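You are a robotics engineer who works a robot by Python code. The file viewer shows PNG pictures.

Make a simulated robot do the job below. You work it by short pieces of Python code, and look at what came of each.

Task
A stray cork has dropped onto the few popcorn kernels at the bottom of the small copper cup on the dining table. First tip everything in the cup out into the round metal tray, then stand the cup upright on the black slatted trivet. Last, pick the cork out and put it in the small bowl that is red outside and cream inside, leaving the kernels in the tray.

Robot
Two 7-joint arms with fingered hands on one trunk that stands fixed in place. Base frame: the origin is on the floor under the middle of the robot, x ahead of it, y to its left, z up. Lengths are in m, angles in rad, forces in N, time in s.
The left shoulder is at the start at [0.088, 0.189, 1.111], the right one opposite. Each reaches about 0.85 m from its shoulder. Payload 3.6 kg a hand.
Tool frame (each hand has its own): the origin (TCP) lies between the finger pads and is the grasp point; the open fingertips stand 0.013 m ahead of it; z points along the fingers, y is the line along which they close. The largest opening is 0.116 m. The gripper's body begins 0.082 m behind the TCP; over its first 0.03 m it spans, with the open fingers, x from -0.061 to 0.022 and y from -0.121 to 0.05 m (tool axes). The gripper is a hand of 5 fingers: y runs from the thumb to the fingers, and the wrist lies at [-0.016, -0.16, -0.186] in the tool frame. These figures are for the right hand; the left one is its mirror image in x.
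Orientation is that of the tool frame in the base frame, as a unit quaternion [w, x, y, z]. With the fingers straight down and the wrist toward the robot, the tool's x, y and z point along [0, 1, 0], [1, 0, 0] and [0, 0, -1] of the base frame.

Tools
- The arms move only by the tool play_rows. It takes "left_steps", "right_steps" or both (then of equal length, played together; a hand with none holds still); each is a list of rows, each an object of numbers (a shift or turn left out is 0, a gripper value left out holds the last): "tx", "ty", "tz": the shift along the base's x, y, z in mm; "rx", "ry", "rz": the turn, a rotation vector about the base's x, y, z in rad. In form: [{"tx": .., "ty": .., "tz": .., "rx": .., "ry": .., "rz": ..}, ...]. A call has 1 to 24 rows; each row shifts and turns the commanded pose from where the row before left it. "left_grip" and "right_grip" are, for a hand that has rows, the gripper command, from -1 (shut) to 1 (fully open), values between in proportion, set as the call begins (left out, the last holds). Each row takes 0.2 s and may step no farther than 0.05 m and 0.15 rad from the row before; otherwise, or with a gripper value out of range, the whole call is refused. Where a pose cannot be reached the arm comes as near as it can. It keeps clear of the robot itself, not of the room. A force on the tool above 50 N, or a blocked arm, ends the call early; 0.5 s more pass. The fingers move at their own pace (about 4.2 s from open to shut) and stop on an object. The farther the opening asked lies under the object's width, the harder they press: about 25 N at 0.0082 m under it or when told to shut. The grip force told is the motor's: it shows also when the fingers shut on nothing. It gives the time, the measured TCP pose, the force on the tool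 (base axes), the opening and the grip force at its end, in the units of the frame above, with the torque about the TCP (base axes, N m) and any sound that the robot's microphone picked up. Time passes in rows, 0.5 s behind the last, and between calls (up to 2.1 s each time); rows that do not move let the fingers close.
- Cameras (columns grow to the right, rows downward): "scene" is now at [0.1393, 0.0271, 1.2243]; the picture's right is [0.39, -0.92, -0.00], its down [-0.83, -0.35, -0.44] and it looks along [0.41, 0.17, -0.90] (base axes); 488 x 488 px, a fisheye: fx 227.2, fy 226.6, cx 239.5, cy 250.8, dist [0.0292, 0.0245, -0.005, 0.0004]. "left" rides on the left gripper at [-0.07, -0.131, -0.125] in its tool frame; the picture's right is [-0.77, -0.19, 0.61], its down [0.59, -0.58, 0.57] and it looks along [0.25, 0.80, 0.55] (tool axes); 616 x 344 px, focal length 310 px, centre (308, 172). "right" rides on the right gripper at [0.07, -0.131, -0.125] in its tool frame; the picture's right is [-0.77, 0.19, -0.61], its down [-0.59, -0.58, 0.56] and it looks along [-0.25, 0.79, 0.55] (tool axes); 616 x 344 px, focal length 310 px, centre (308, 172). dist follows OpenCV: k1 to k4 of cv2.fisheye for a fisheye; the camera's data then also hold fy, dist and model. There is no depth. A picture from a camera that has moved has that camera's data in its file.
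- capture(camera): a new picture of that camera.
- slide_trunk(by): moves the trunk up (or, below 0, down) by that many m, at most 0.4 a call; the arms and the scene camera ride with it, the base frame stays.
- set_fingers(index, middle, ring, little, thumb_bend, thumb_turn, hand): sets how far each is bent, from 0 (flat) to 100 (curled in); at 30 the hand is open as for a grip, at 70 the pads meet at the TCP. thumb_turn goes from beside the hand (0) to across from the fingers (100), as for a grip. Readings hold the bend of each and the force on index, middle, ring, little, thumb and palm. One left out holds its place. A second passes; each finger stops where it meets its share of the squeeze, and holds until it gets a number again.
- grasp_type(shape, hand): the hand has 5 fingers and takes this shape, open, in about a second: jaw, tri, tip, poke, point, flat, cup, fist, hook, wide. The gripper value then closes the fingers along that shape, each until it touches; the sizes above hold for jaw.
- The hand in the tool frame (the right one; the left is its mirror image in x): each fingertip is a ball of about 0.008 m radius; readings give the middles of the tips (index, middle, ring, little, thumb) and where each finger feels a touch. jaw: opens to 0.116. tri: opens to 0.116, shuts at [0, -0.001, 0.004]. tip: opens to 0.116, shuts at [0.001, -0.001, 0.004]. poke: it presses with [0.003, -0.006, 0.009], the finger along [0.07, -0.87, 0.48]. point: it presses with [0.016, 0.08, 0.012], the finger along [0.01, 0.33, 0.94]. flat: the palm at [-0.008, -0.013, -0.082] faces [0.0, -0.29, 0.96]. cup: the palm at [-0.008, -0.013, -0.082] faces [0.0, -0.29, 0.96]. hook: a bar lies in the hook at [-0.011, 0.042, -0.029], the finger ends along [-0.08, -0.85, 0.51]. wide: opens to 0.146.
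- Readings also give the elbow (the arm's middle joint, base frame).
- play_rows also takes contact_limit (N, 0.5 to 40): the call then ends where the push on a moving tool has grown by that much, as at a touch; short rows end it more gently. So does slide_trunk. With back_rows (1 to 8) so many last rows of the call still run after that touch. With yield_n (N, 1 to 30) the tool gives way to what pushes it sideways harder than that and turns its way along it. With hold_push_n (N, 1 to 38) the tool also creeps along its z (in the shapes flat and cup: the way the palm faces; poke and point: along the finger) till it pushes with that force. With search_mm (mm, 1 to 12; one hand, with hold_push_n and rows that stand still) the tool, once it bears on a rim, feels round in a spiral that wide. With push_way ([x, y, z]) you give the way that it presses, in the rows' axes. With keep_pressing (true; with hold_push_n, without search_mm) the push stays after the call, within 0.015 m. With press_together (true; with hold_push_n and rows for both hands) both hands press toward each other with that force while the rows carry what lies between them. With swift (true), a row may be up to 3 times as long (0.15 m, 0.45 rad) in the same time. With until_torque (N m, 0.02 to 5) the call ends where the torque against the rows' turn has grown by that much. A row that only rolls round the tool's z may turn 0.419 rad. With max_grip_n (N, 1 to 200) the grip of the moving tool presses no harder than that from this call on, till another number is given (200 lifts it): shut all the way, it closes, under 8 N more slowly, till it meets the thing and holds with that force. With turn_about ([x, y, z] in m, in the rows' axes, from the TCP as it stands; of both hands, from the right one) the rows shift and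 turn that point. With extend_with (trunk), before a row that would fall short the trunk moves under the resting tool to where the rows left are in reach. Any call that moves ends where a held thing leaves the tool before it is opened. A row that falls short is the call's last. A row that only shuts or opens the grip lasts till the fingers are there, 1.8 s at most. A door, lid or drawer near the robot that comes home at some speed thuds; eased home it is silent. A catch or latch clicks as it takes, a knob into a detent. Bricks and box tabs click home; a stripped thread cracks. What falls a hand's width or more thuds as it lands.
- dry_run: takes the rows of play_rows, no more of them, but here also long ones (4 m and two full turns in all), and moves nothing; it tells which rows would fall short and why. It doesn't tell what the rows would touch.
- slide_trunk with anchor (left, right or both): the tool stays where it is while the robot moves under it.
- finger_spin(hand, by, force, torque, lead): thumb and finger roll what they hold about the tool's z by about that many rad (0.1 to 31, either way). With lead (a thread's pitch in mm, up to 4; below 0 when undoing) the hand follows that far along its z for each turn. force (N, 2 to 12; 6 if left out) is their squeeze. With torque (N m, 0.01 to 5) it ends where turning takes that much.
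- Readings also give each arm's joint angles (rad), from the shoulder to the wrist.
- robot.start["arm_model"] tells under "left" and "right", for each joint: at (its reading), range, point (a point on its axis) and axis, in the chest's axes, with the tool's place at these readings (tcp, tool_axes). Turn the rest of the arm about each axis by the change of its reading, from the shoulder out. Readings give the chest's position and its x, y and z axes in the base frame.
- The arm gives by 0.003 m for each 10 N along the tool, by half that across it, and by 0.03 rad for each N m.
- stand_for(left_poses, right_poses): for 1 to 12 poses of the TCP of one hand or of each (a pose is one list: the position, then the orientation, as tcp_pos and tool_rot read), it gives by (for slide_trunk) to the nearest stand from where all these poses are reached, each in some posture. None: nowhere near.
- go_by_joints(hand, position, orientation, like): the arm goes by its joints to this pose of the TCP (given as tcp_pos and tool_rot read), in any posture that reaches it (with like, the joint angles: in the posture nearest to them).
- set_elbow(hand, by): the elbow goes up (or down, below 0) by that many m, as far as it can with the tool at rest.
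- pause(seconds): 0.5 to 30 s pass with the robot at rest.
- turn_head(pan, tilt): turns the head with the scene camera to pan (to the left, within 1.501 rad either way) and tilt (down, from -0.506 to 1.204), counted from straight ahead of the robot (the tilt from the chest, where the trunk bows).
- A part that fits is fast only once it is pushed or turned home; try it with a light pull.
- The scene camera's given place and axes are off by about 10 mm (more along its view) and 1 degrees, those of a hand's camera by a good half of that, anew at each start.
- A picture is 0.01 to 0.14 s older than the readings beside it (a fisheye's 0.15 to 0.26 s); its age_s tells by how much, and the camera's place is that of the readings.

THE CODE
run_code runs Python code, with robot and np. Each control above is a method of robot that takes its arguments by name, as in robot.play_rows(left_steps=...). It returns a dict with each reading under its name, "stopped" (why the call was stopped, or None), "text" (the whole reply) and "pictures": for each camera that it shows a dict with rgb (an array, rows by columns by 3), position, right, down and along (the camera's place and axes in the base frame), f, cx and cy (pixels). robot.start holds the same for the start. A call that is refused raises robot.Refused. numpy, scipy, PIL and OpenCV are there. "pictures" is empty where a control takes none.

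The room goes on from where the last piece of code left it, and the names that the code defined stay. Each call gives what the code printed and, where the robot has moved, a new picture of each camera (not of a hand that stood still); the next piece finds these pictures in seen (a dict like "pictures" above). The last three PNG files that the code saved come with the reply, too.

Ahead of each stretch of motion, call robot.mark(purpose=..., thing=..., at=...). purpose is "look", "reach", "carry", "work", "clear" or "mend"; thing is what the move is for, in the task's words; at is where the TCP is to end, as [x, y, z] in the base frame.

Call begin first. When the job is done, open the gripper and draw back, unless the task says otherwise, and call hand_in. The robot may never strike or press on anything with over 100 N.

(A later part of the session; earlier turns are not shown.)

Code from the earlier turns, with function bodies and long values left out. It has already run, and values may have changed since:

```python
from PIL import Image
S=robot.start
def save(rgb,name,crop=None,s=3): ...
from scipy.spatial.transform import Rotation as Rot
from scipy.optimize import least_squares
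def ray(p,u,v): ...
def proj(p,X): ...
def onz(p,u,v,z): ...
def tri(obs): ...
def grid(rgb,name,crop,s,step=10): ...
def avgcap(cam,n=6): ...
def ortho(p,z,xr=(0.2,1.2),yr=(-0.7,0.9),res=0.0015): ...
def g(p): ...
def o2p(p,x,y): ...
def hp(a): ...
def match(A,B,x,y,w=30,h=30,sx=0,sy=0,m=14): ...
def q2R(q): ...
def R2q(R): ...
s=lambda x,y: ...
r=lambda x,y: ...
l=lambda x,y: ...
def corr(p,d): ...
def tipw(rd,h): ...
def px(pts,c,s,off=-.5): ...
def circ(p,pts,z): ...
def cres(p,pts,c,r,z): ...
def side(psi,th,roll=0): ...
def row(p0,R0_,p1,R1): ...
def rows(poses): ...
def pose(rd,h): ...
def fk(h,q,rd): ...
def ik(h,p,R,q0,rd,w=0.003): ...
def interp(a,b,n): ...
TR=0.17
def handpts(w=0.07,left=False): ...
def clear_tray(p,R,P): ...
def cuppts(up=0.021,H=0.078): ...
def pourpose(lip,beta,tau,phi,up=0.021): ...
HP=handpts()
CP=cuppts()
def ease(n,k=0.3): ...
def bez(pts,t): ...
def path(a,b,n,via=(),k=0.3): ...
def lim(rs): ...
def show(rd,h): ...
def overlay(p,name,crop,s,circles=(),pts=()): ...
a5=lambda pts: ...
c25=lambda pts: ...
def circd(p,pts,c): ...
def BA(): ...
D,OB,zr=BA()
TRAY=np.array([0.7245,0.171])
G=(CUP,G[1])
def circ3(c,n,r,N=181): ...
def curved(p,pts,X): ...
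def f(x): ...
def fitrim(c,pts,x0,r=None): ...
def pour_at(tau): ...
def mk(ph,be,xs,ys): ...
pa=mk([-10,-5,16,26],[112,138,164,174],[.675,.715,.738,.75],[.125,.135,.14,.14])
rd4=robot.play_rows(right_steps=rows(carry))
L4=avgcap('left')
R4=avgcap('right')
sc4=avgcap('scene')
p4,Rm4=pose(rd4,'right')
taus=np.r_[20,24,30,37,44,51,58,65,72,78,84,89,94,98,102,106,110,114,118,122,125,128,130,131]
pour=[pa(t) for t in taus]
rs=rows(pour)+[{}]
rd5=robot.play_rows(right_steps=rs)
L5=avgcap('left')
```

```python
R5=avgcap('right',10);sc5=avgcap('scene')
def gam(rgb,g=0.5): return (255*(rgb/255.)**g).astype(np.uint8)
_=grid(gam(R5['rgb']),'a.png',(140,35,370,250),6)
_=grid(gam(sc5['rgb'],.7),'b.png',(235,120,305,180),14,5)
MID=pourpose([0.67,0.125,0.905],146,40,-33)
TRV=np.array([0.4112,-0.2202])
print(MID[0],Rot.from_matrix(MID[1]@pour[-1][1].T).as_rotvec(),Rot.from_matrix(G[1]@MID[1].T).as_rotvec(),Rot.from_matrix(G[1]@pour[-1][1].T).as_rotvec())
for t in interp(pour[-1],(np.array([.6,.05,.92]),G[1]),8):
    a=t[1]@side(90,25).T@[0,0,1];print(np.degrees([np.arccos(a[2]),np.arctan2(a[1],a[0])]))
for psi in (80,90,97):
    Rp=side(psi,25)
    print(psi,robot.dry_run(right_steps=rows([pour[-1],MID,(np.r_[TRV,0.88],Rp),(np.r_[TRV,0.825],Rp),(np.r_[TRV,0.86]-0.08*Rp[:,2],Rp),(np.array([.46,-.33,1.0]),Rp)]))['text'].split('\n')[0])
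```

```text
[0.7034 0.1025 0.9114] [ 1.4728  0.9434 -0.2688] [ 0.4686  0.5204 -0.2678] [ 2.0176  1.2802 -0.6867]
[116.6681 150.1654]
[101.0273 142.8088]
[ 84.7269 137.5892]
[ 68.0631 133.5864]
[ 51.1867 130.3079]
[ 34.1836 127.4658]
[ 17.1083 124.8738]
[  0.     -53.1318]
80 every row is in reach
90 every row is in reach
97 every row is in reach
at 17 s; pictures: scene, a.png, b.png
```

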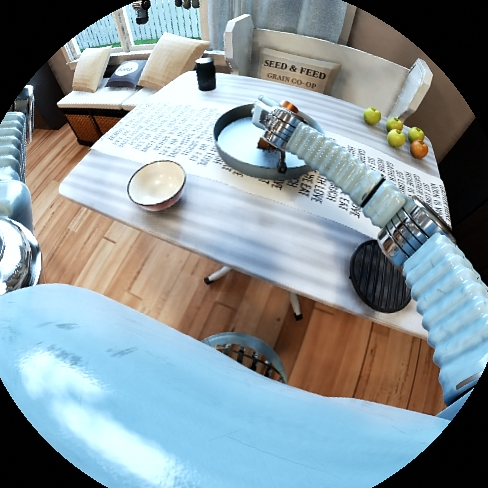

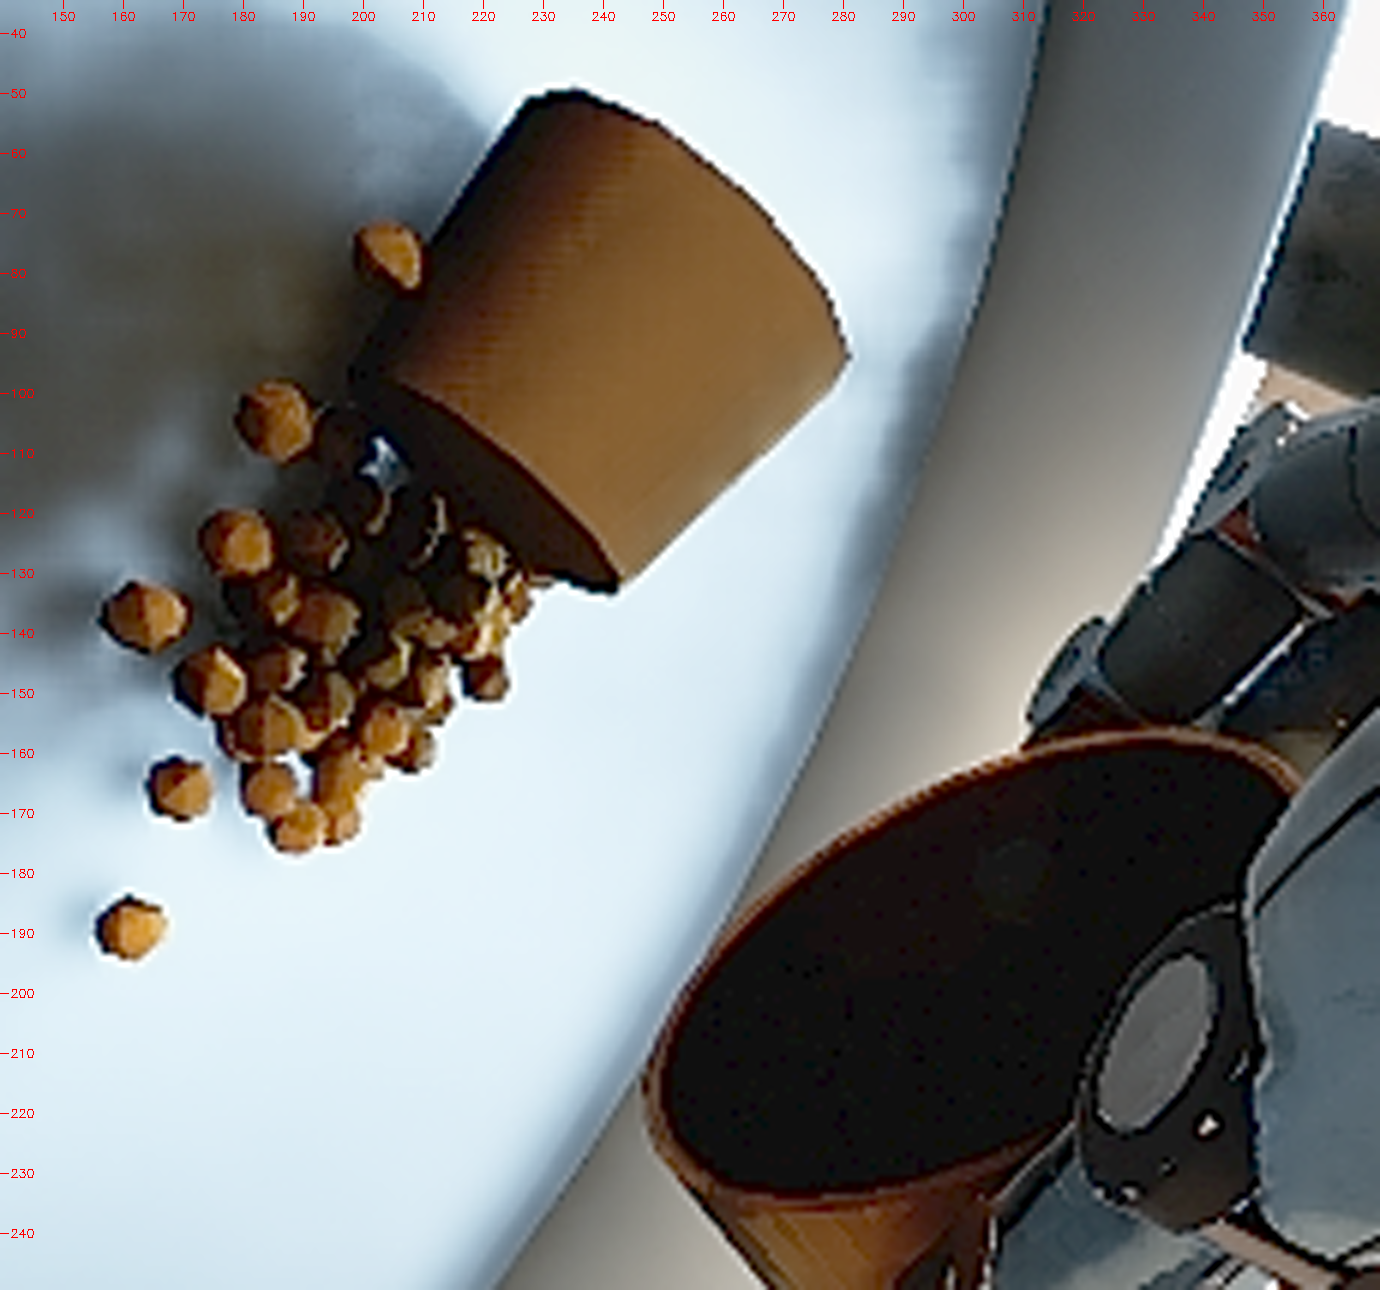

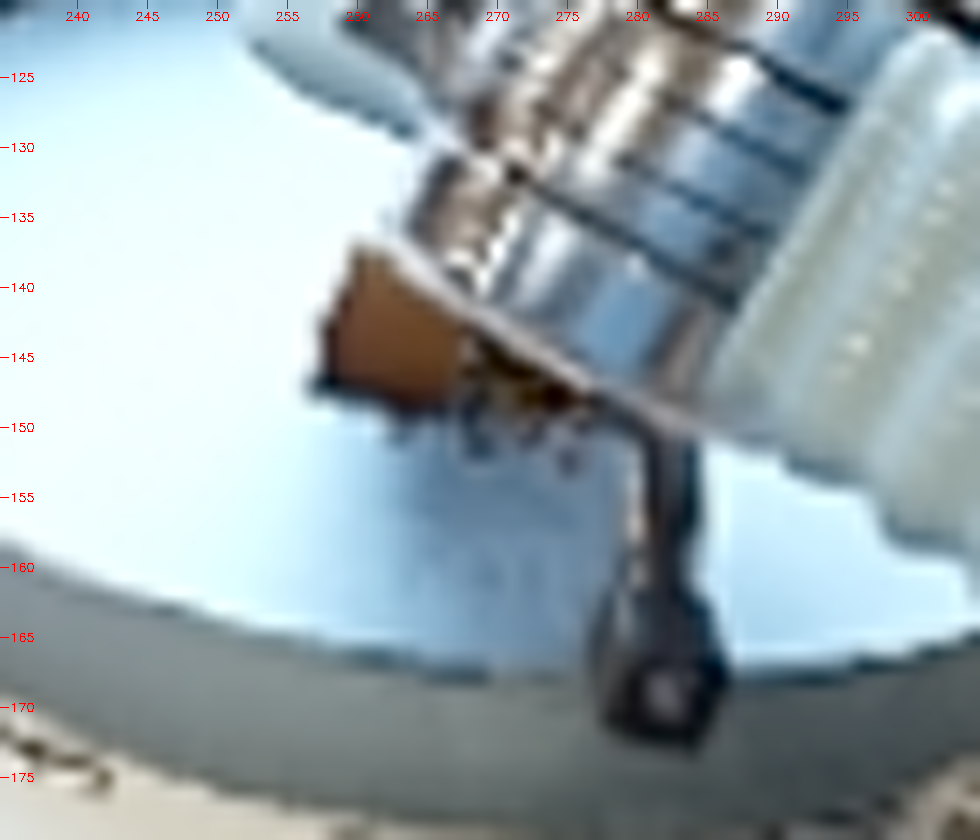

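```python
MID=pourpose([0.655,0.105,0.925],138,38,-33)
back=path(pour[-1],MID,15,via=[pour[-1][0]+[-.005,-.01,.06]],k=0.2);print(lim(rows(back)),MID[0])
print(np.min([clear_tray(*b,HP) for b in back],0),np.min([clear_tray(*b,CP) for b in back],0))
t=robot.dry_run(right_steps=rows(back))['text'];print(t.split('\n')[0])
if t.startswith('every'):
    robot.mark(purpose='carry',thing='small copper cup to the black slatted trivet',at=[0.409,-0.22,0.832])
    rd6=robot.play_rows(right_steps=rows(back));show(rd6,'right')
    L6=avgcap('left',10);R6=avgcap('right',6);_=grid(gam(L6['rgb'],.6),'a.png',(440,70,616,260),7)
```

```text
(np.float64(9.97906162396494), np.float64(0.14201810135075124), 15) [0.6851 0.0779 0.93  ]
[0.0235 0.0506] [0.0694 0.0372]
every row is in reach
stopped None t 20.0
  right_tcp_pos [0.686, 0.0785, 0.9315]
  right_tool_rot [-0.129, 0.499, 0.807, 0.288]
  right_wrist_force [-0.3, -0.3, -1.6]
  right_wrist_torque [-0.01, 0.03, -0.01]
  right_gripper_width 0.071
  right_finger_force 13.9
  right_shape jaw
  right_bend [46.0, 45.0, 48.0, 49.0, 46.0, 99.0]
  right_finger forces [7.6, 4.5, 2.5, 0.1, 13.8, 0.0]
  right_fingertips [[0.0081, 0.043, 0.0049], [-0.0094, 0.0438, 0.0039], [-0.0278, 0.0408, -0.0004], [-0.0437, 0.0406, -0.0158], [0.0006, -0.0431, 0.0047]]
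  right_touch [[0.0085, 0.0386, 0.0033], [-0.0099, 0.0378, 0.003], [-0.0266, 0.035, 0.0019], None, [0.0037, -0.0271, -0.0112]]
  right_joint angles [0.89, 0.319, -0.316, 1.55, 0.749, -0.808, 0.403]
  right_elbow [0.3147, -0.2432, 0.8978]
  right joints allow a turn about the tool's z of [1.745, -0.175]
  chest position [0.048, -0.0001, 1.1064]
at 20 s; pictures: scene, right, a.png
```

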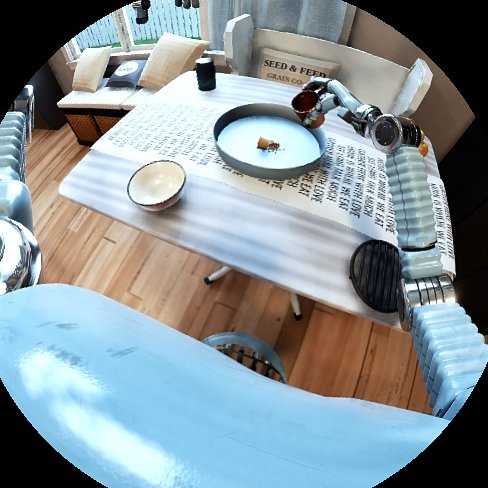

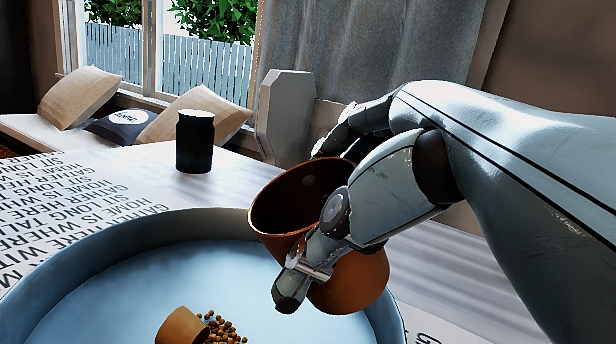

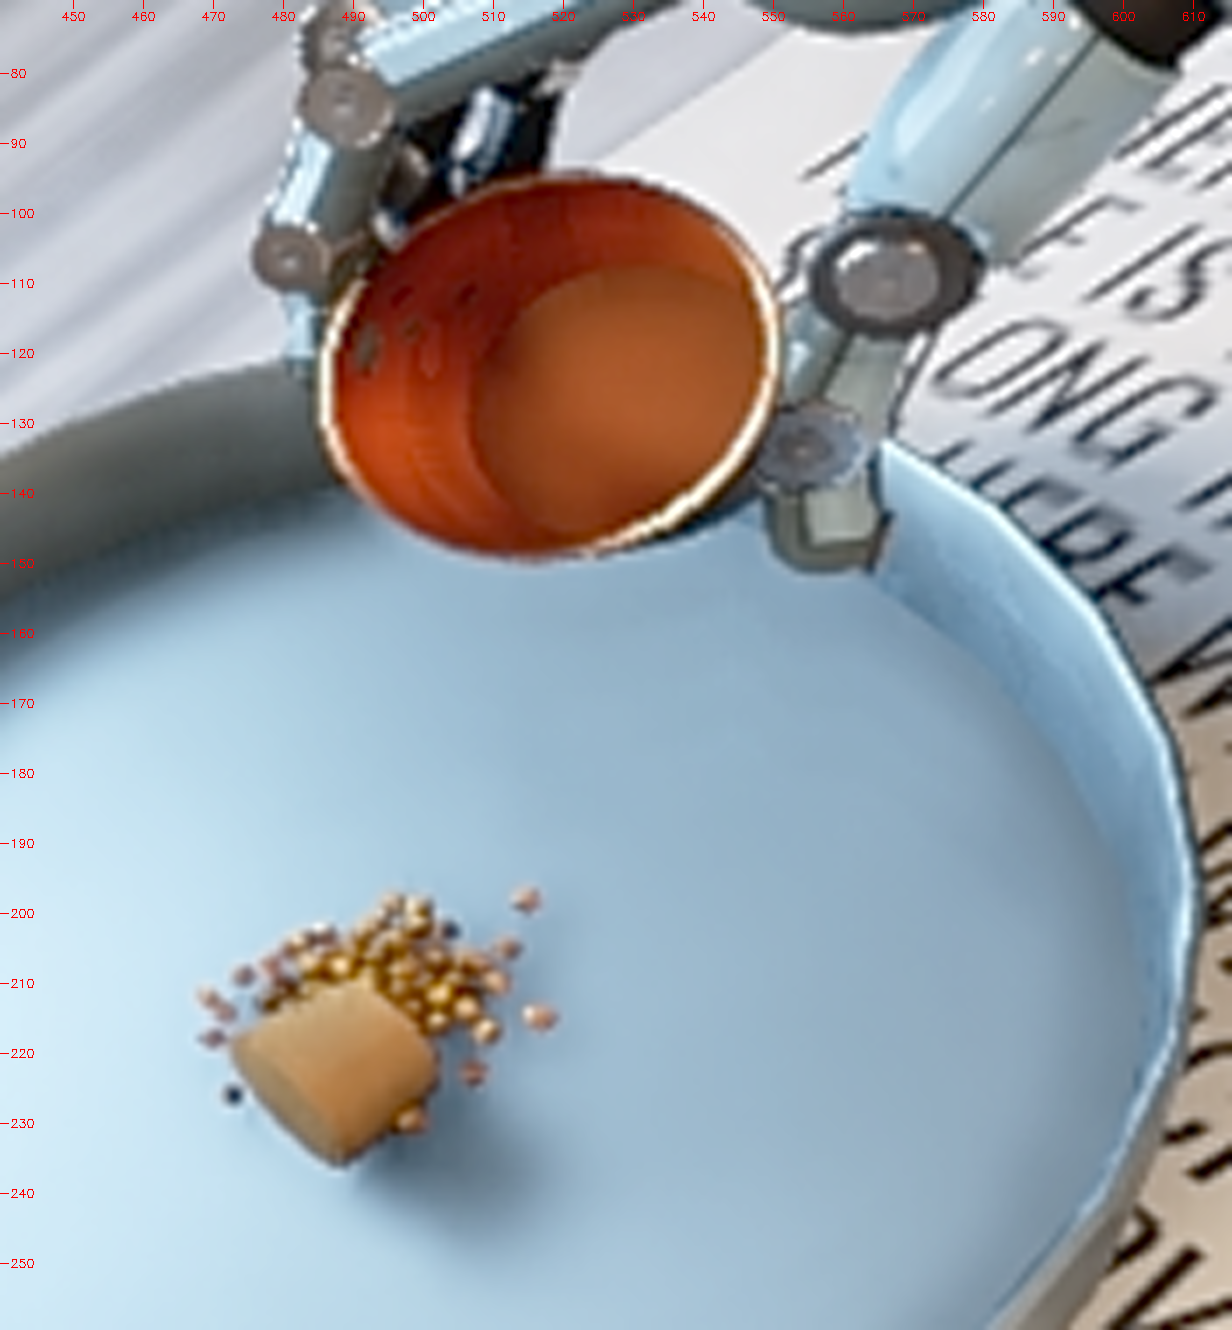

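```python
a=grid(gam(R4['rgb'],.7),'a.png',(235,140,405,325),5);b=grid(gam(R6['rgb'],.7),'a.png',(235,140,405,325),5)
Image.fromarray(np.hstack([a,b])).save('a.png')
p6,Rm6=pose(rd6,'right')
a0=side(90,25).T@[0,0,1];c0=np.array([0.0175,0.004,-0.0085])
A=np.r_[circ3(c0,a0,.0349,50),circ3(c0-a0*.074,a0,.028,50)]
overlay(corr(dict(L6,rgb=gam(L6['rgb'],.6)),D['left']),'b.png',(470,80,570,165),10,(),p6+A@Rm6.T)
overlay(corr(dict(L4,rgb=gam(L4['rgb'],.6)),D['left']),'c.png',(470,95,570,180),10,(),p4+A@Rm4.T)
```

```text
at 20 s; pictures: a.png, b.png, c.png
```

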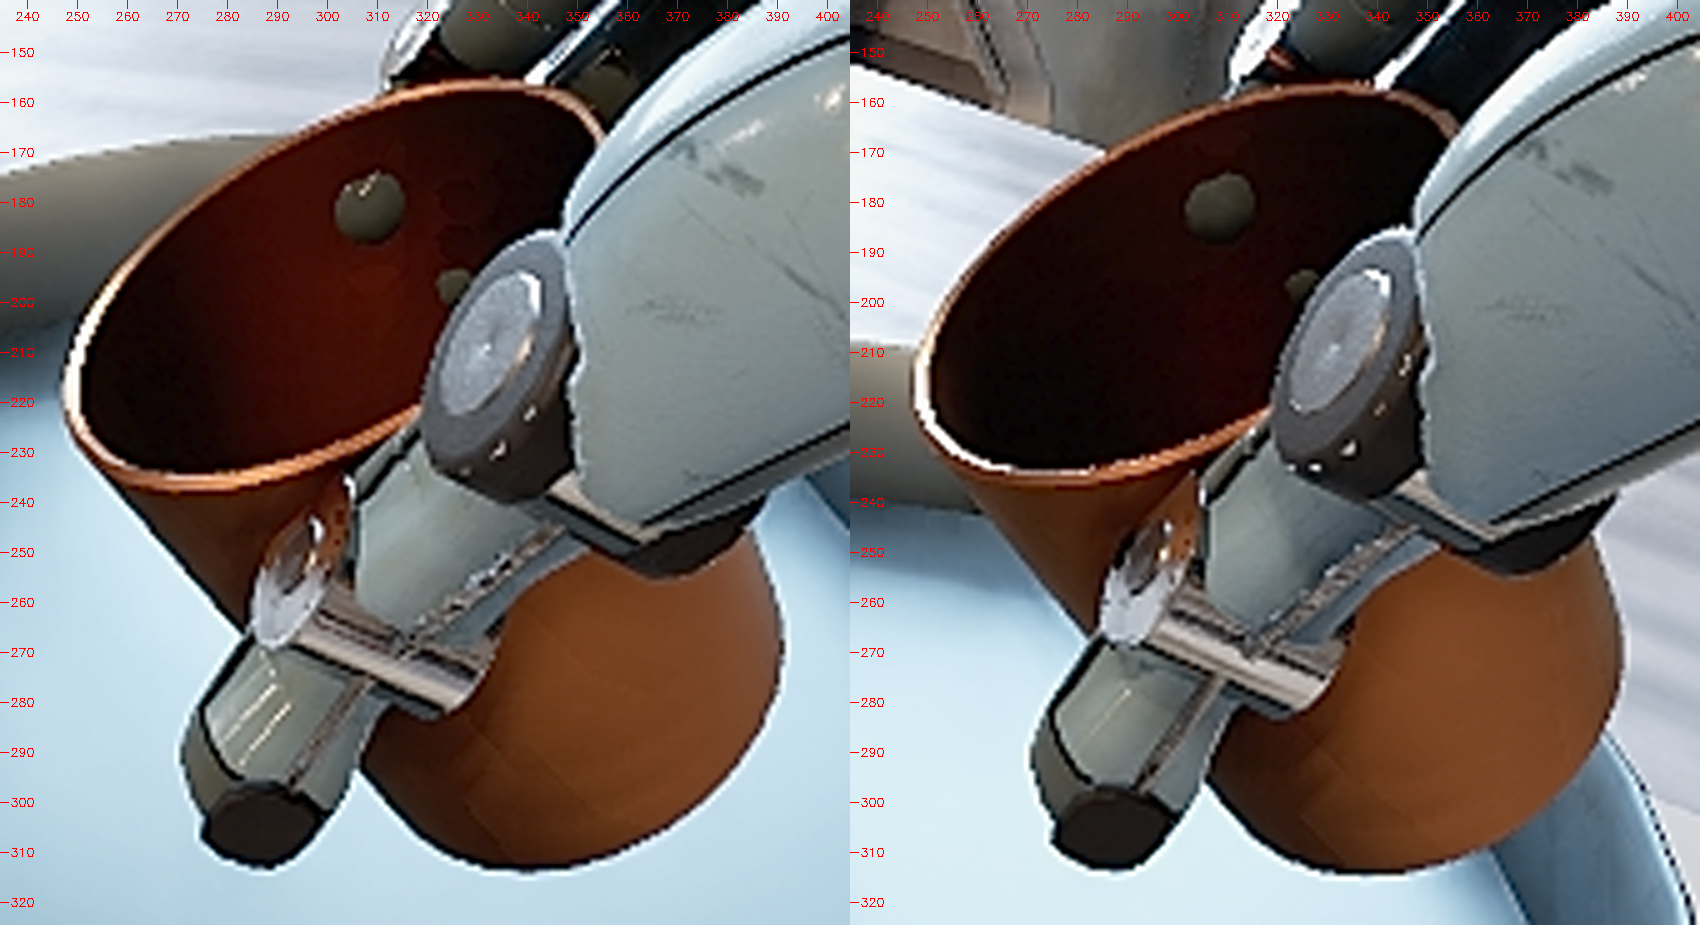

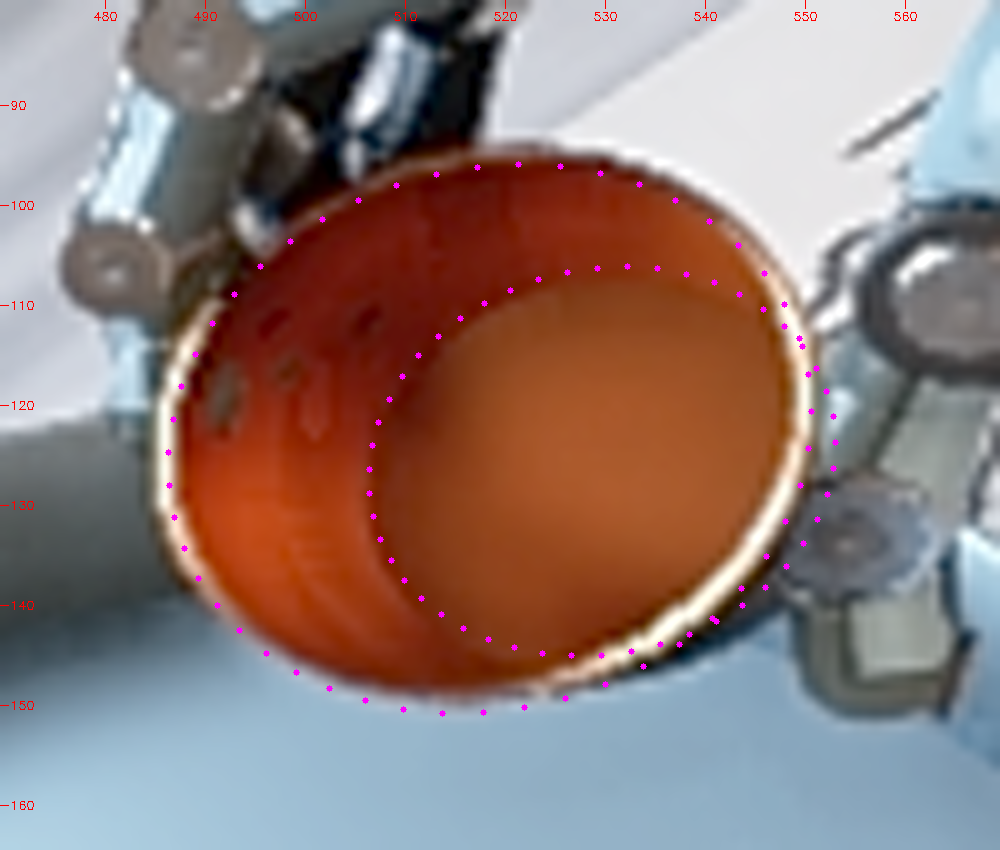

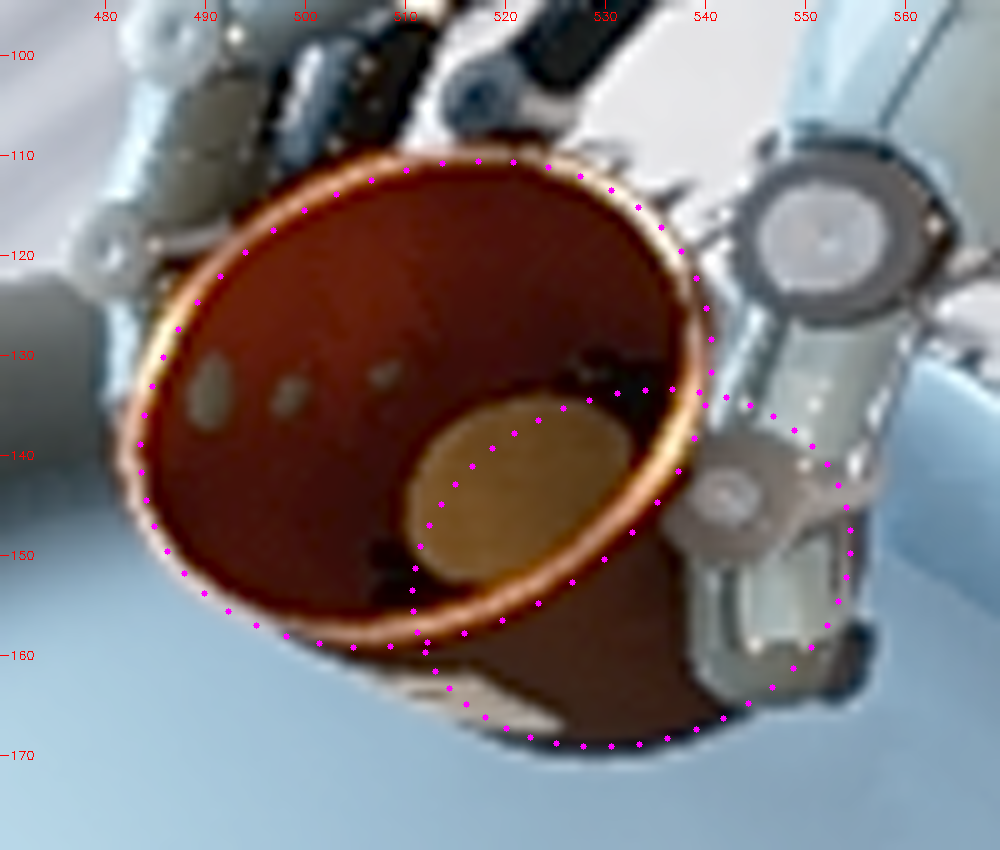

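```python
Rp=side(90,26.3)
OV=(np.array([0.407,-0.2195,0.848]),Rp)
pth=path(MID,OV,17,via=[[0.52,-0.10,0.95],[0.407,-0.2195,0.92]]);print(lim(rows(pth)))
print(np.min([clear_tray(*b,HP)[0] for b in pth],0),np.min([clear_tray(*b,CP)[0] for b in pth],0))
t=robot.dry_run(right_steps=rows(pth)+[{'tz':-25}])['text'];print(t.split('\n')[0])
if t.startswith('every'):
    robot.mark(purpose='carry',thing='small copper cup to the black slatted trivet',at=[0.407,-0.2195,0.833])
    rd7=robot.play_rows(right_steps=rows(pth));show(rd7,'right')
    if rd7['stopped'] is None:
        rd8=robot.play_rows(right_steps=[{'tz':-3}]*3+[{'tz':-2}]*8,contact_limit=3);show(rd8,'right')
```

```text
(np.float64(46.023729680738334), np.float64(0.05220481519320244), 17)
0.09224820252503442 0.05904400903717866
every row is in reach
stopped None t 23.9
  right_tcp_pos [0.4078, -0.2207, 0.8495]
  right_tool_rot [-0.372, 0.601, 0.601, 0.373]
  right_wrist_force [0.5, 0.2, -0.2]
  right_wrist_torque [0.01, 0.02, 0.01]
  right_gripper_width 0.071
  right_finger_force 14.7
  right_shape jaw
  right_bend [46.0, 45.0, 48.0, 49.0, 46.0, 99.0]
  right_finger forces [7.5, 4.6, 2.4, 0.1, 13.9, 0.0]
  right_fingertips [[0.0081, 0.043, 0.0049], [-0.0094, 0.0438, 0.0039], [-0.0278, 0.0408, -0.0004], [-0.0437, 0.0406, -0.0158], [0.0006, -0.0431, 0.0047]]
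  right_touch [[0.008, 0.038, 0.0025], [-0.0098, 0.0373, 0.003], [-0.0268, 0.0351, 0.0021], None, [0.0041, -0.0272, -0.0118]]
  right_joint angles [-0.279, 0.541, 0.398, 2.178, 1.609, -0.923, 0.293]
  right_elbow [-0.0365, -0.3591, 0.8598]
  right joints allow a turn about the tool's z of [3.142, -1.745]
  chest position [0.0478, -0.0004, 1.1065]
stopped stopped in row 9 (right hand): the force on the tool changed by as much as was asked; the commanded pose now lies on the row's line, as far along as the tool got t 26.1
  right_tcp_pos [0.4083, -0.2207, 0.8316]
  right_tool_rot [-0.372, 0.601, 0.601, 0.374]
  right_wrist_force [0.0, 0.2, 2.0]
  right_wrist_torque [0.02, -0.07, -0.01]
  right_gripper_width 0.0708
  right_finger_force 14.5
  right_shape jaw
  right_bend [46.0, 45.0, 48.0, 49.0, 46.0, 99.0]
  right_finger forces [7.7, 4.4, 2.5, 0.0, 14.2, 0.0]
  right_fingertips [[0.0081, 0.043, 0.0049], [-0.0094, 0.0438, 0.0039], [-0.0278, 0.0408, -0.0004], [-0.0437, 0.0406, -0.0158], [0.0006, -0.0431, 0.0047]]
  right_touch [[0.0083, 0.038, 0.0033], [-0.0098, 0.0382, 0.0025], [-0.0262, 0.0353, 0.002], None, [0.0035, -0.0271, -0.0125]]
  right_joint angles [-0.279, 0.517, 0.375, 2.138, 1.616, -0.918, 0.225]
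  right_elbow [-0.0377, -0.351, 0.8555]
  right joints allow a turn about the tool's z of [3.142, -1.571]
  chest position [0.0476, -0.0003, 1.1065]
at 26 s; pictures: scene, right
```

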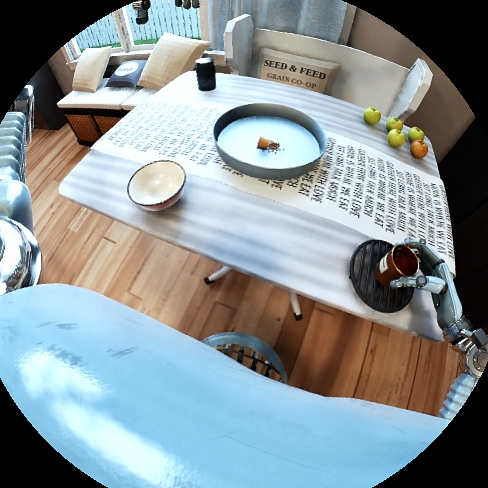

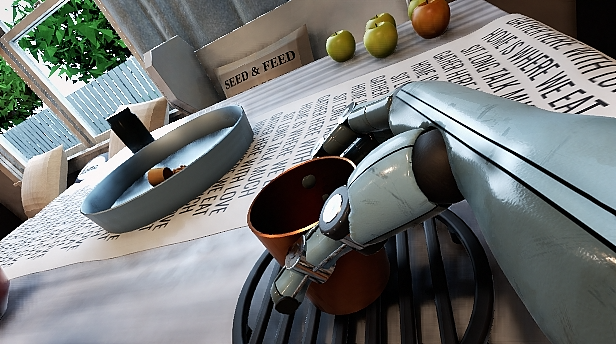

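```python
p8=np.array([0.407,-0.2195,0.8305]);END=(np.array([0.43,-0.345,0.97]),Rp)
ret=path((p8,Rp),END,9,via=[p8-0.08*Rp[:,2]+[0,0,.01]]);print(lim(rows(ret)))
t=robot.dry_run(right_steps=rows(ret))['text'];print(t.split('\n')[0])
if t.startswith('every'):
    robot.mark(purpose='clear',thing='small copper cup',at=END[0].tolist())
    rd9=robot.play_rows(right_steps=[{}]*4,right_grip=0.8);show(rd9,'right')
    if rd9['right_gripper_width']>0.092 and max(rd9['right_finger forces'])<0.6:
        rd10=robot.play_rows(right_steps=rows(ret));show(rd10,'right')
```

```text
(np.float64(28.85612243588925), np.float64(0.0), 9)
every row is in reach
stopped None t 27.9
  right_tcp_pos [0.4084, -0.2206, 0.8313]
  right_tool_rot [-0.372, 0.601, 0.601, 0.373]
  right_wrist_force [0.0, 1.0, 0.1]
  right_mean force [-0.11, -0.11, 0.02]
  right_wrist_torque [-0.03, -0.04, 0.0]
  right_gripper_width 0.1024
  right_finger_force 0.1
  right_shape jaw
  right_bend [34.0, 34.0, 34.0, 34.0, 35.0, 98.0]
  right_finger forces [0.1, 0.1, 0.0, 0.0, 0.0, 0.1]
  right_fingertips [[0.0096, 0.0601, 0.0046], [-0.0097, 0.0604, 0.005], [-0.0279, 0.0613, -0.0013], [-0.0428, 0.0634, -0.0175], [-0.0002, -0.0592, 0.003]]
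  right_joint angles [-0.279, 0.517, 0.375, 2.138, 1.616, -0.92, 0.227]
  right_elbow [-0.0369, -0.3557, 0.8547]
  right joints allow a turn about the tool's z of [3.142, -1.571]
  chest position [0.0478, -0.0003, 1.1065]
stopped None t 30.9
  right_tcp_pos [0.4298, -0.3441, 0.9731]
  right_tool_rot [-0.372, 0.601, 0.601, 0.373]
  right_wrist_force [0.3, 1.0, -0.5]
  right_wrist_torque [-0.02, 0.0, -0.01]
  right_gripper_width 0.1033
  right_finger_force 0.1
  right_shape jaw
  right_bend [34.0, 34.0, 34.0, 34.0, 35.0, 98.0]
  right_finger forces [0.1, 0.0, 0.0, 0.0, 0.1, 0.0]
  right_fingertips [[0.0096, 0.0601, 0.0046], [-0.0097, 0.0604, 0.005], [-0.0279, 0.0613, -0.0013], [-0.0445, 0.0626, -0.0176], [-0.0001, -0.0609, 0.0032]]
  right_joint angles [-0.168, 0.874, 0.737, 1.934, 1.944, -1.141, 0.375]
  right_elbow [0.0125, -0.4464, 0.9246]
  right joints allow a turn about the tool's z of [2.269, -1.396]
  chest position [0.0478, -0.0004, 1.1065]
at 31 s; pictures: scene, right
```

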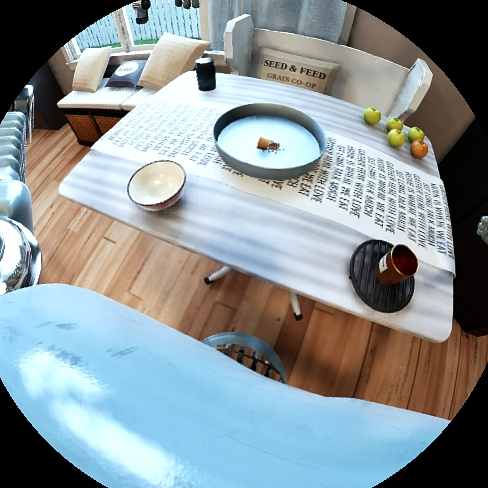

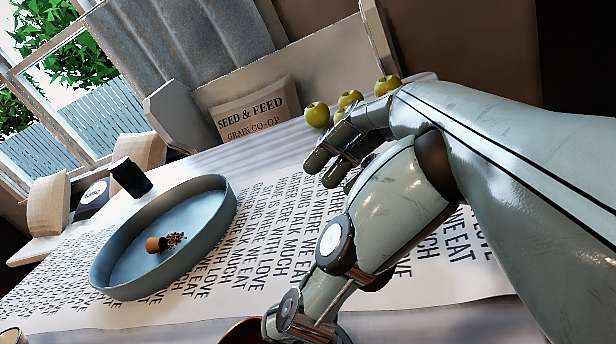

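```python
L10=avgcap('left',10);R10=avgcap('right',8);sc10=avgcap('scene',8)
a=grid(gam(L10['rgb'],.8),'a.png',(460,190,525,245),12,5)
b=grid(gam(R10['rgb'],.8),'a.png',(135,215,200,270),12,5)
c=grid(gam(R6['rgb'],.8),'a.png',(148,289,213,344),12,5)
d=grid(gam(sc10['rgb'],.8),'a.png',(235,120,300,175),12,5)
Image.fromarray(np.vstack([np.hstack([a,b]),np.hstack([c,d])])).save('a.png')
overlay(corr(sc10,D['scene']),'b.png',(340,230,430,320),10,[(TRV,.0349,.851),(TRV,.0297,.775),(TRV,.0913,.774)])
```

```text
at 31 s; pictures: a.png, b.png
```

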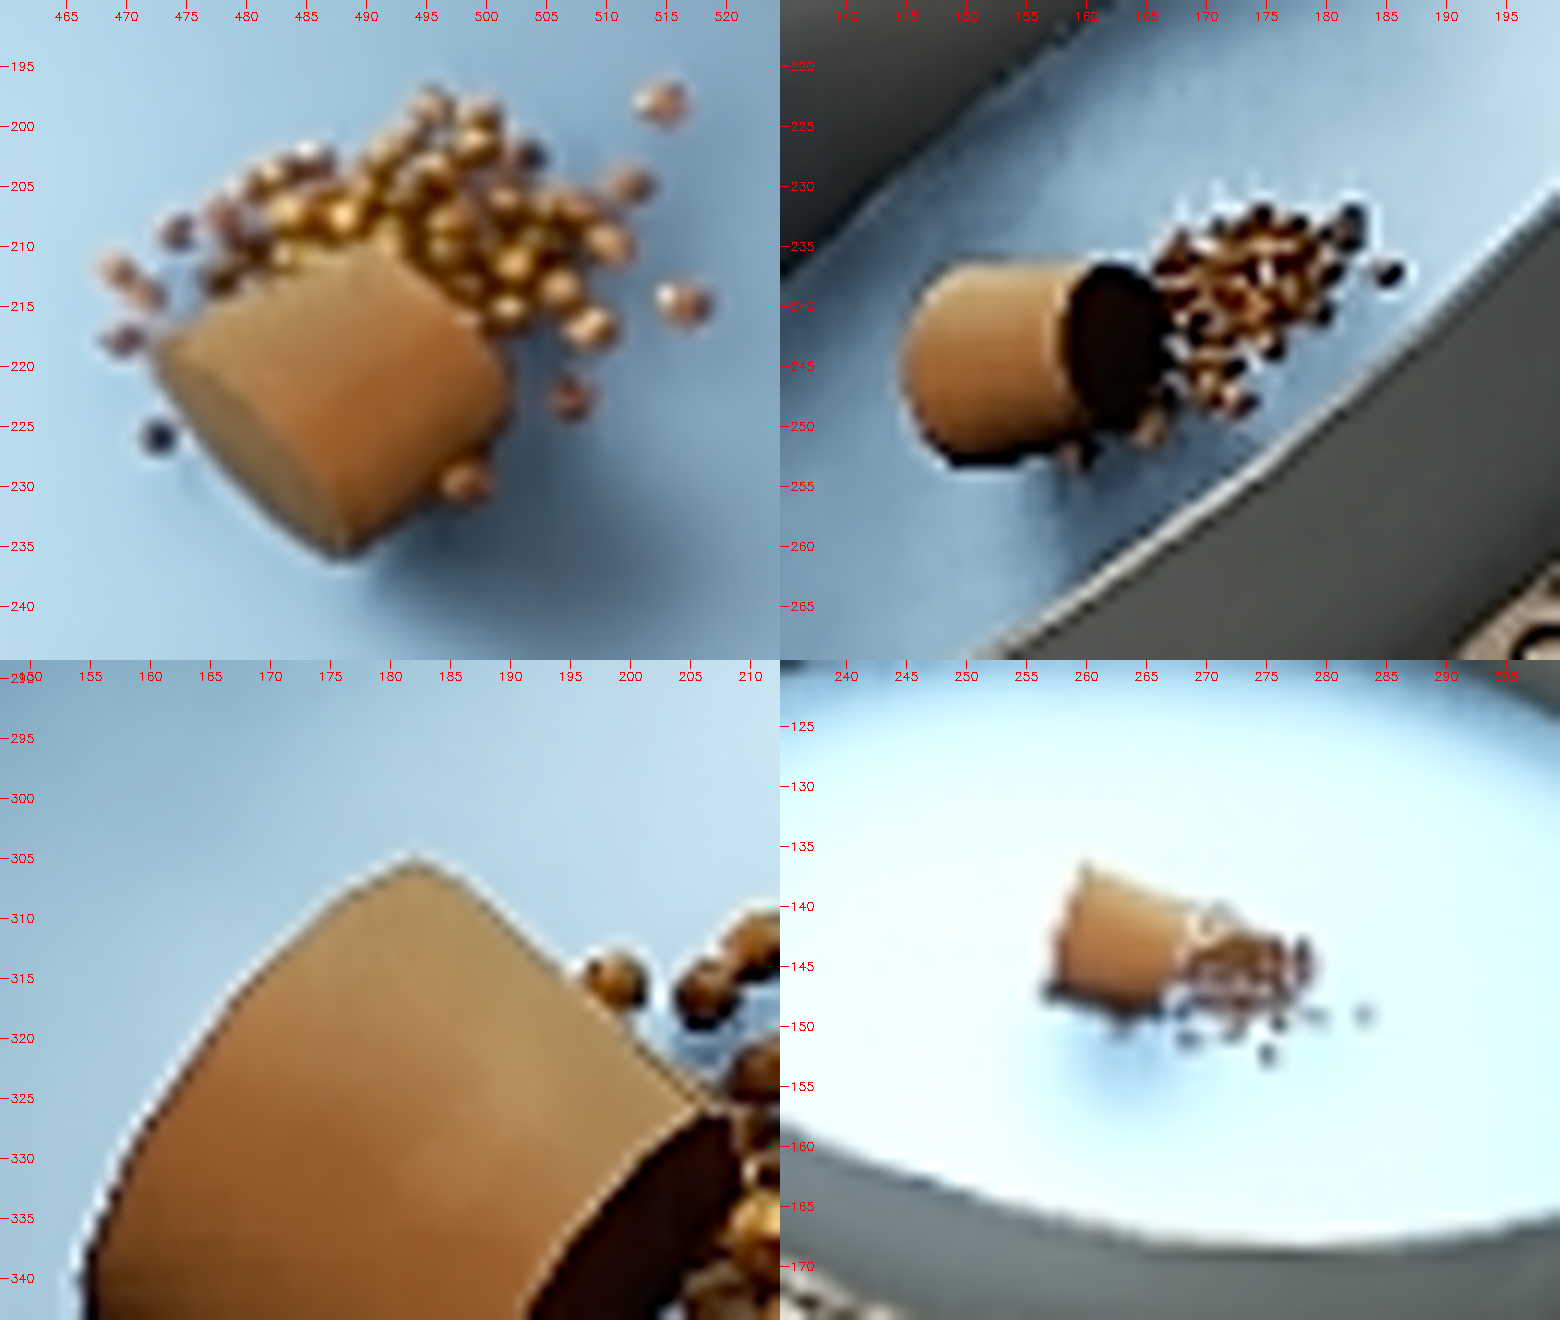

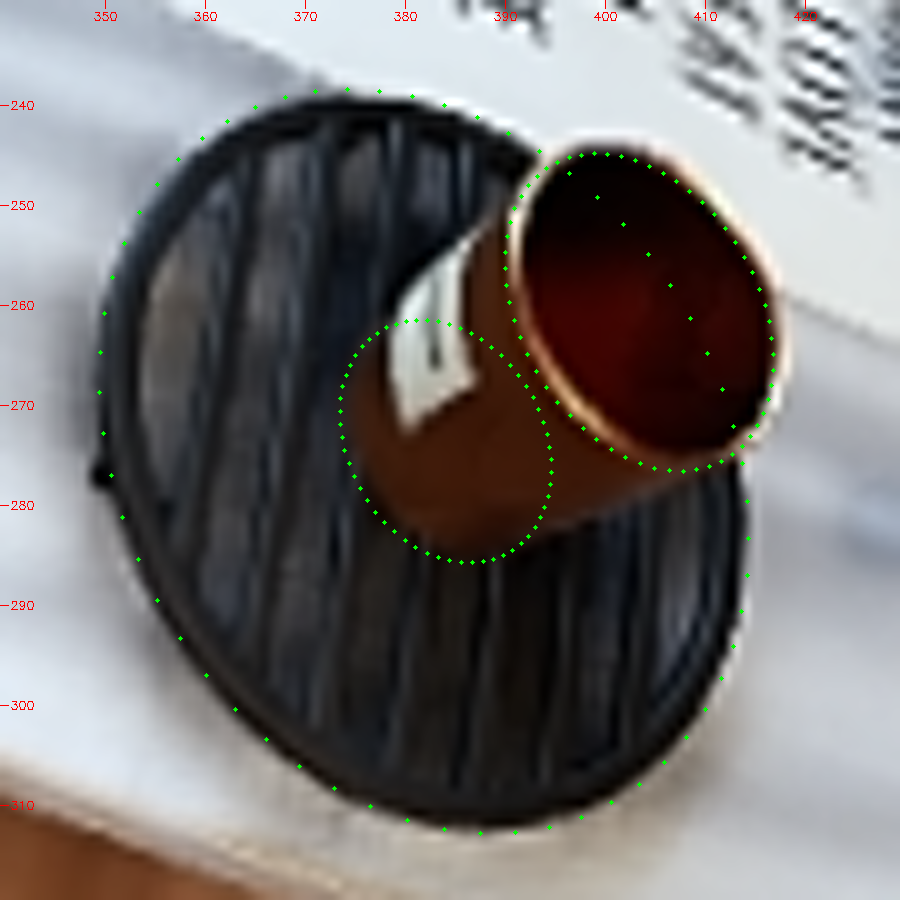

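```python
cL=corr(L10,D['left']);cR5=corr(R5,D['right']);cR6=corr(R6,D['right']);cR10=corr(R10,D['right']);cS=corr(sc10,D['scene'])
pL=lambda p:px(p,(460,190),12,0);p5=lambda p:px(p,(140,35),6,0)
p10=lambda p:px([(x-780,y) for x,y in p],(135,215),12,0);p6_=lambda p:px([(x,y-660) for x,y in p],(148,289),12,0);pS=lambda p:px([(x-780,y-660) for x,y in p],(235,120),12)
for ob in ([(cL,*pL([(661,105)])[0]),(cR5,*p5([(131,929)])[0]),(cR10,*p10([(1386,272)])[0]),(cS,*pS([(1363,1015)])[0])],
           [(cL,*pL([(685,303)])[0]),(cR5,*p5([(145,616)])[0]),(cR10,*p10([(1238,400)])[0]),(cS,*pS([(1268,1054)])[0])],
           [(cL,*pL([(466,482)])[0]),(cR5,*p5([(389,257)])[0]),(cR10,*p10([(1075,454)])[0])]): print(tri(ob))
big=[(cL,pL([(152,352),(185,430),(260,520),(335,562),(290,450),(220,375)])),(cR5,p5([(570,90),(660,125),(760,200),(830,295),(850,355)])),(cR6,p6_([(415,857),(330,905),(230,1005),(135,1140),(85,1280)])),(cR10,p10([(905,370),(925,295),(925,440)]))]
sm=[(cL,pL([(400,255),(470,320),(512,390)])),(cR5,p5([(360,368),(450,410),(540,485),(612,580),(560,585)])),(cR6,p6_([(705,1110),(620,1185),(530,1305)])),(cR10,p10([(1110,265),(1063,330),(1085,410),(1168,340)]))]
def f(x):
    n=x[:3]-x[3:6]
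    return np.concatenate([curved(c,p,circ3(x[:3],n+[1e-6,0,0],x[6])) for c,p in big]+[curved(c,p,circ3(x[3:6],n,x[7])) for c,p in sm])
c=onz(cL,487,222,.783)
o=least_squares(f,np.r_[c+[0,.015,0],c-[0,.015,0],.017,.014],x_scale=.01);print(o.x,np.std(o.fun),np.linalg.norm(o.x[:3]-o.x[3:6]))
CK=o.x.copy();ck=(CK[:3]+CK[3:6])/2;ax=CK[:3]-CK[3:6];ax/=np.linalg.norm(ax);print(ck,ax)
im=ortho(cL,0.768,(0.64,0.78),(0.09,0.23),0.0002);Image.fromarray(im).save('a.png')
```

```text
(array([0.7001, 0.1172, 0.7708]), [np.float64(0.0011126475691212742), np.float64(0.0024285941093517833), np.float64(0.0014044611647250293), np.float64(0.0016941159785971494)])
(array([0.6734, 0.1345, 0.7711]), [np.float64(0.000998974901866994), np.float64(0.002018978224511477), np.float64(0.0016847355444038177), np.float64(0.0011472861074000855)])
(array([0.6677, 0.1707, 0.7715]), [np.float64(0.0008770590563773795), np.float64(0.00207171924025461), np.float64(0.0021016807464173206)])
[0.68   0.1906 0.7876 0.6837 0.1609 0.7832 0.0179 0.0141] 0.8337921657350509 0.03026889462276201
[0.6819 0.1758 0.7854] [-0.1228  0.9817  0.1455]
at 31 s; pictures: a.png
```

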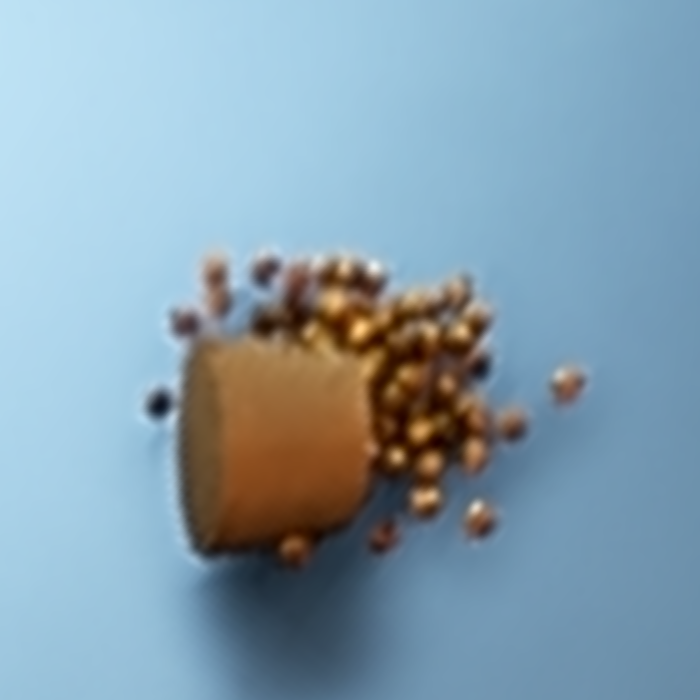

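```python
PL=pose(rd10,'left');print(PL[0],pose(S,'left')[0])
Rd=np.array([[0,1,0],[1,0,0],[0,0,-1.]]).T
Rk=Rot.from_rotvec([0,0,np.radians(7)]).as_matrix()@Rot.from_rotvec([np.radians(5),0,0]).as_matrix()@Rd
GK=(np.array([0.682,0.1755,0.7875]),Rk);PK=(GK[0]+[0,0,.05],Rk)
BOWL=np.array([0.4104,0.357])
pth=path(PL,PK,14,via=[PK[0]+[-.02,.015,.12]]);print(lim(rows(pth)))
Rb=Rot.from_rotvec([0,0,np.radians(15)]).as_matrix()@Rd
t=robot.dry_run(left_steps=rows(pth+[GK,(GK[0]+[-.03,.02,.1],Rk),(np.r_[BOWL,.88],Rb),(np.r_[BOWL,.785],Rb)]))['text'];print(t)
if t.startswith('every'):
    robot.mark(purpose='reach',thing='cork',at=GK[0].tolist())
    rd11=robot.play_rows(left_steps=rows(pth),left_grip=0.0);show(rd11,'left')
    L11=avgcap('left');R11=avgcap('right');sc11=avgcap('scene')
    A=np.r_[circ3(CK[:3],ax,CK[6],30),circ3(CK[3:6],ax,CK[7],30),tipw(rd11,'left')]
    overlay(corr(L11,D['left']),'a.png',(250,140,450,344),6,(),A)
    overlay(corr(R11,D['right']),'b.png',(90,170,210,280),9,(),A)
    overlay(corr(sc11,D['scene']),'c.png',(220,90,310,175),11,(),A)
```

```text
[0.5152 0.3027 1.1699] [0.5156 0.3033 1.1697]
(np.float64(43.97397649676061), np.float64(0.013651193715855698), 14)
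every row is in reach
left fingertips at the last pose, as now bent (base frame): [[0.476, 0.366, 0.78], [0.471, 0.385, 0.78], [0.467, 0.402, 0.785], [0.463, 0.418, 0.805], [0.345, 0.341, 0.781]]
stopped None t 34.2
  left_tcp_pos [0.6819, 0.1764, 0.8378]
  left_tool_rot [-0.032, 0.664, 0.747, 0.029]
  left_wrist_force [0.4, -0.4, 0.3]
  left_wrist_torque [-0.01, 0.0, -0.01]
  left_gripper_width 0.059
  left_finger_force 0.0
  left_shape jaw
  left_bend [50.0, 50.0, 50.0, 50.0, 49.0, 100.0]
  left_finger forces [0.0, 0.1, 0.0, 0.1, 0.0, 0.0]
  left_fingertips [[-0.0094, 0.0366, 0.0045], [0.0101, 0.0364, 0.0039], [0.0272, 0.0379, 0.0004], [0.043, 0.0399, -0.0179], [0.0001, -0.0373, 0.0051]]
  left_joint angles [0.962, 0.761, -0.651, 1.67, 0.375, -1.365, 0.897]
  left_elbow [0.3162, 0.3524, 0.9666]
  left joints allow a turn about the tool's z of [1.396, -1.222]
  chest position [0.0479, -0.0006, 1.1063]
at 34 s; pictures: scene, left, a.png, b.png, c.png
```

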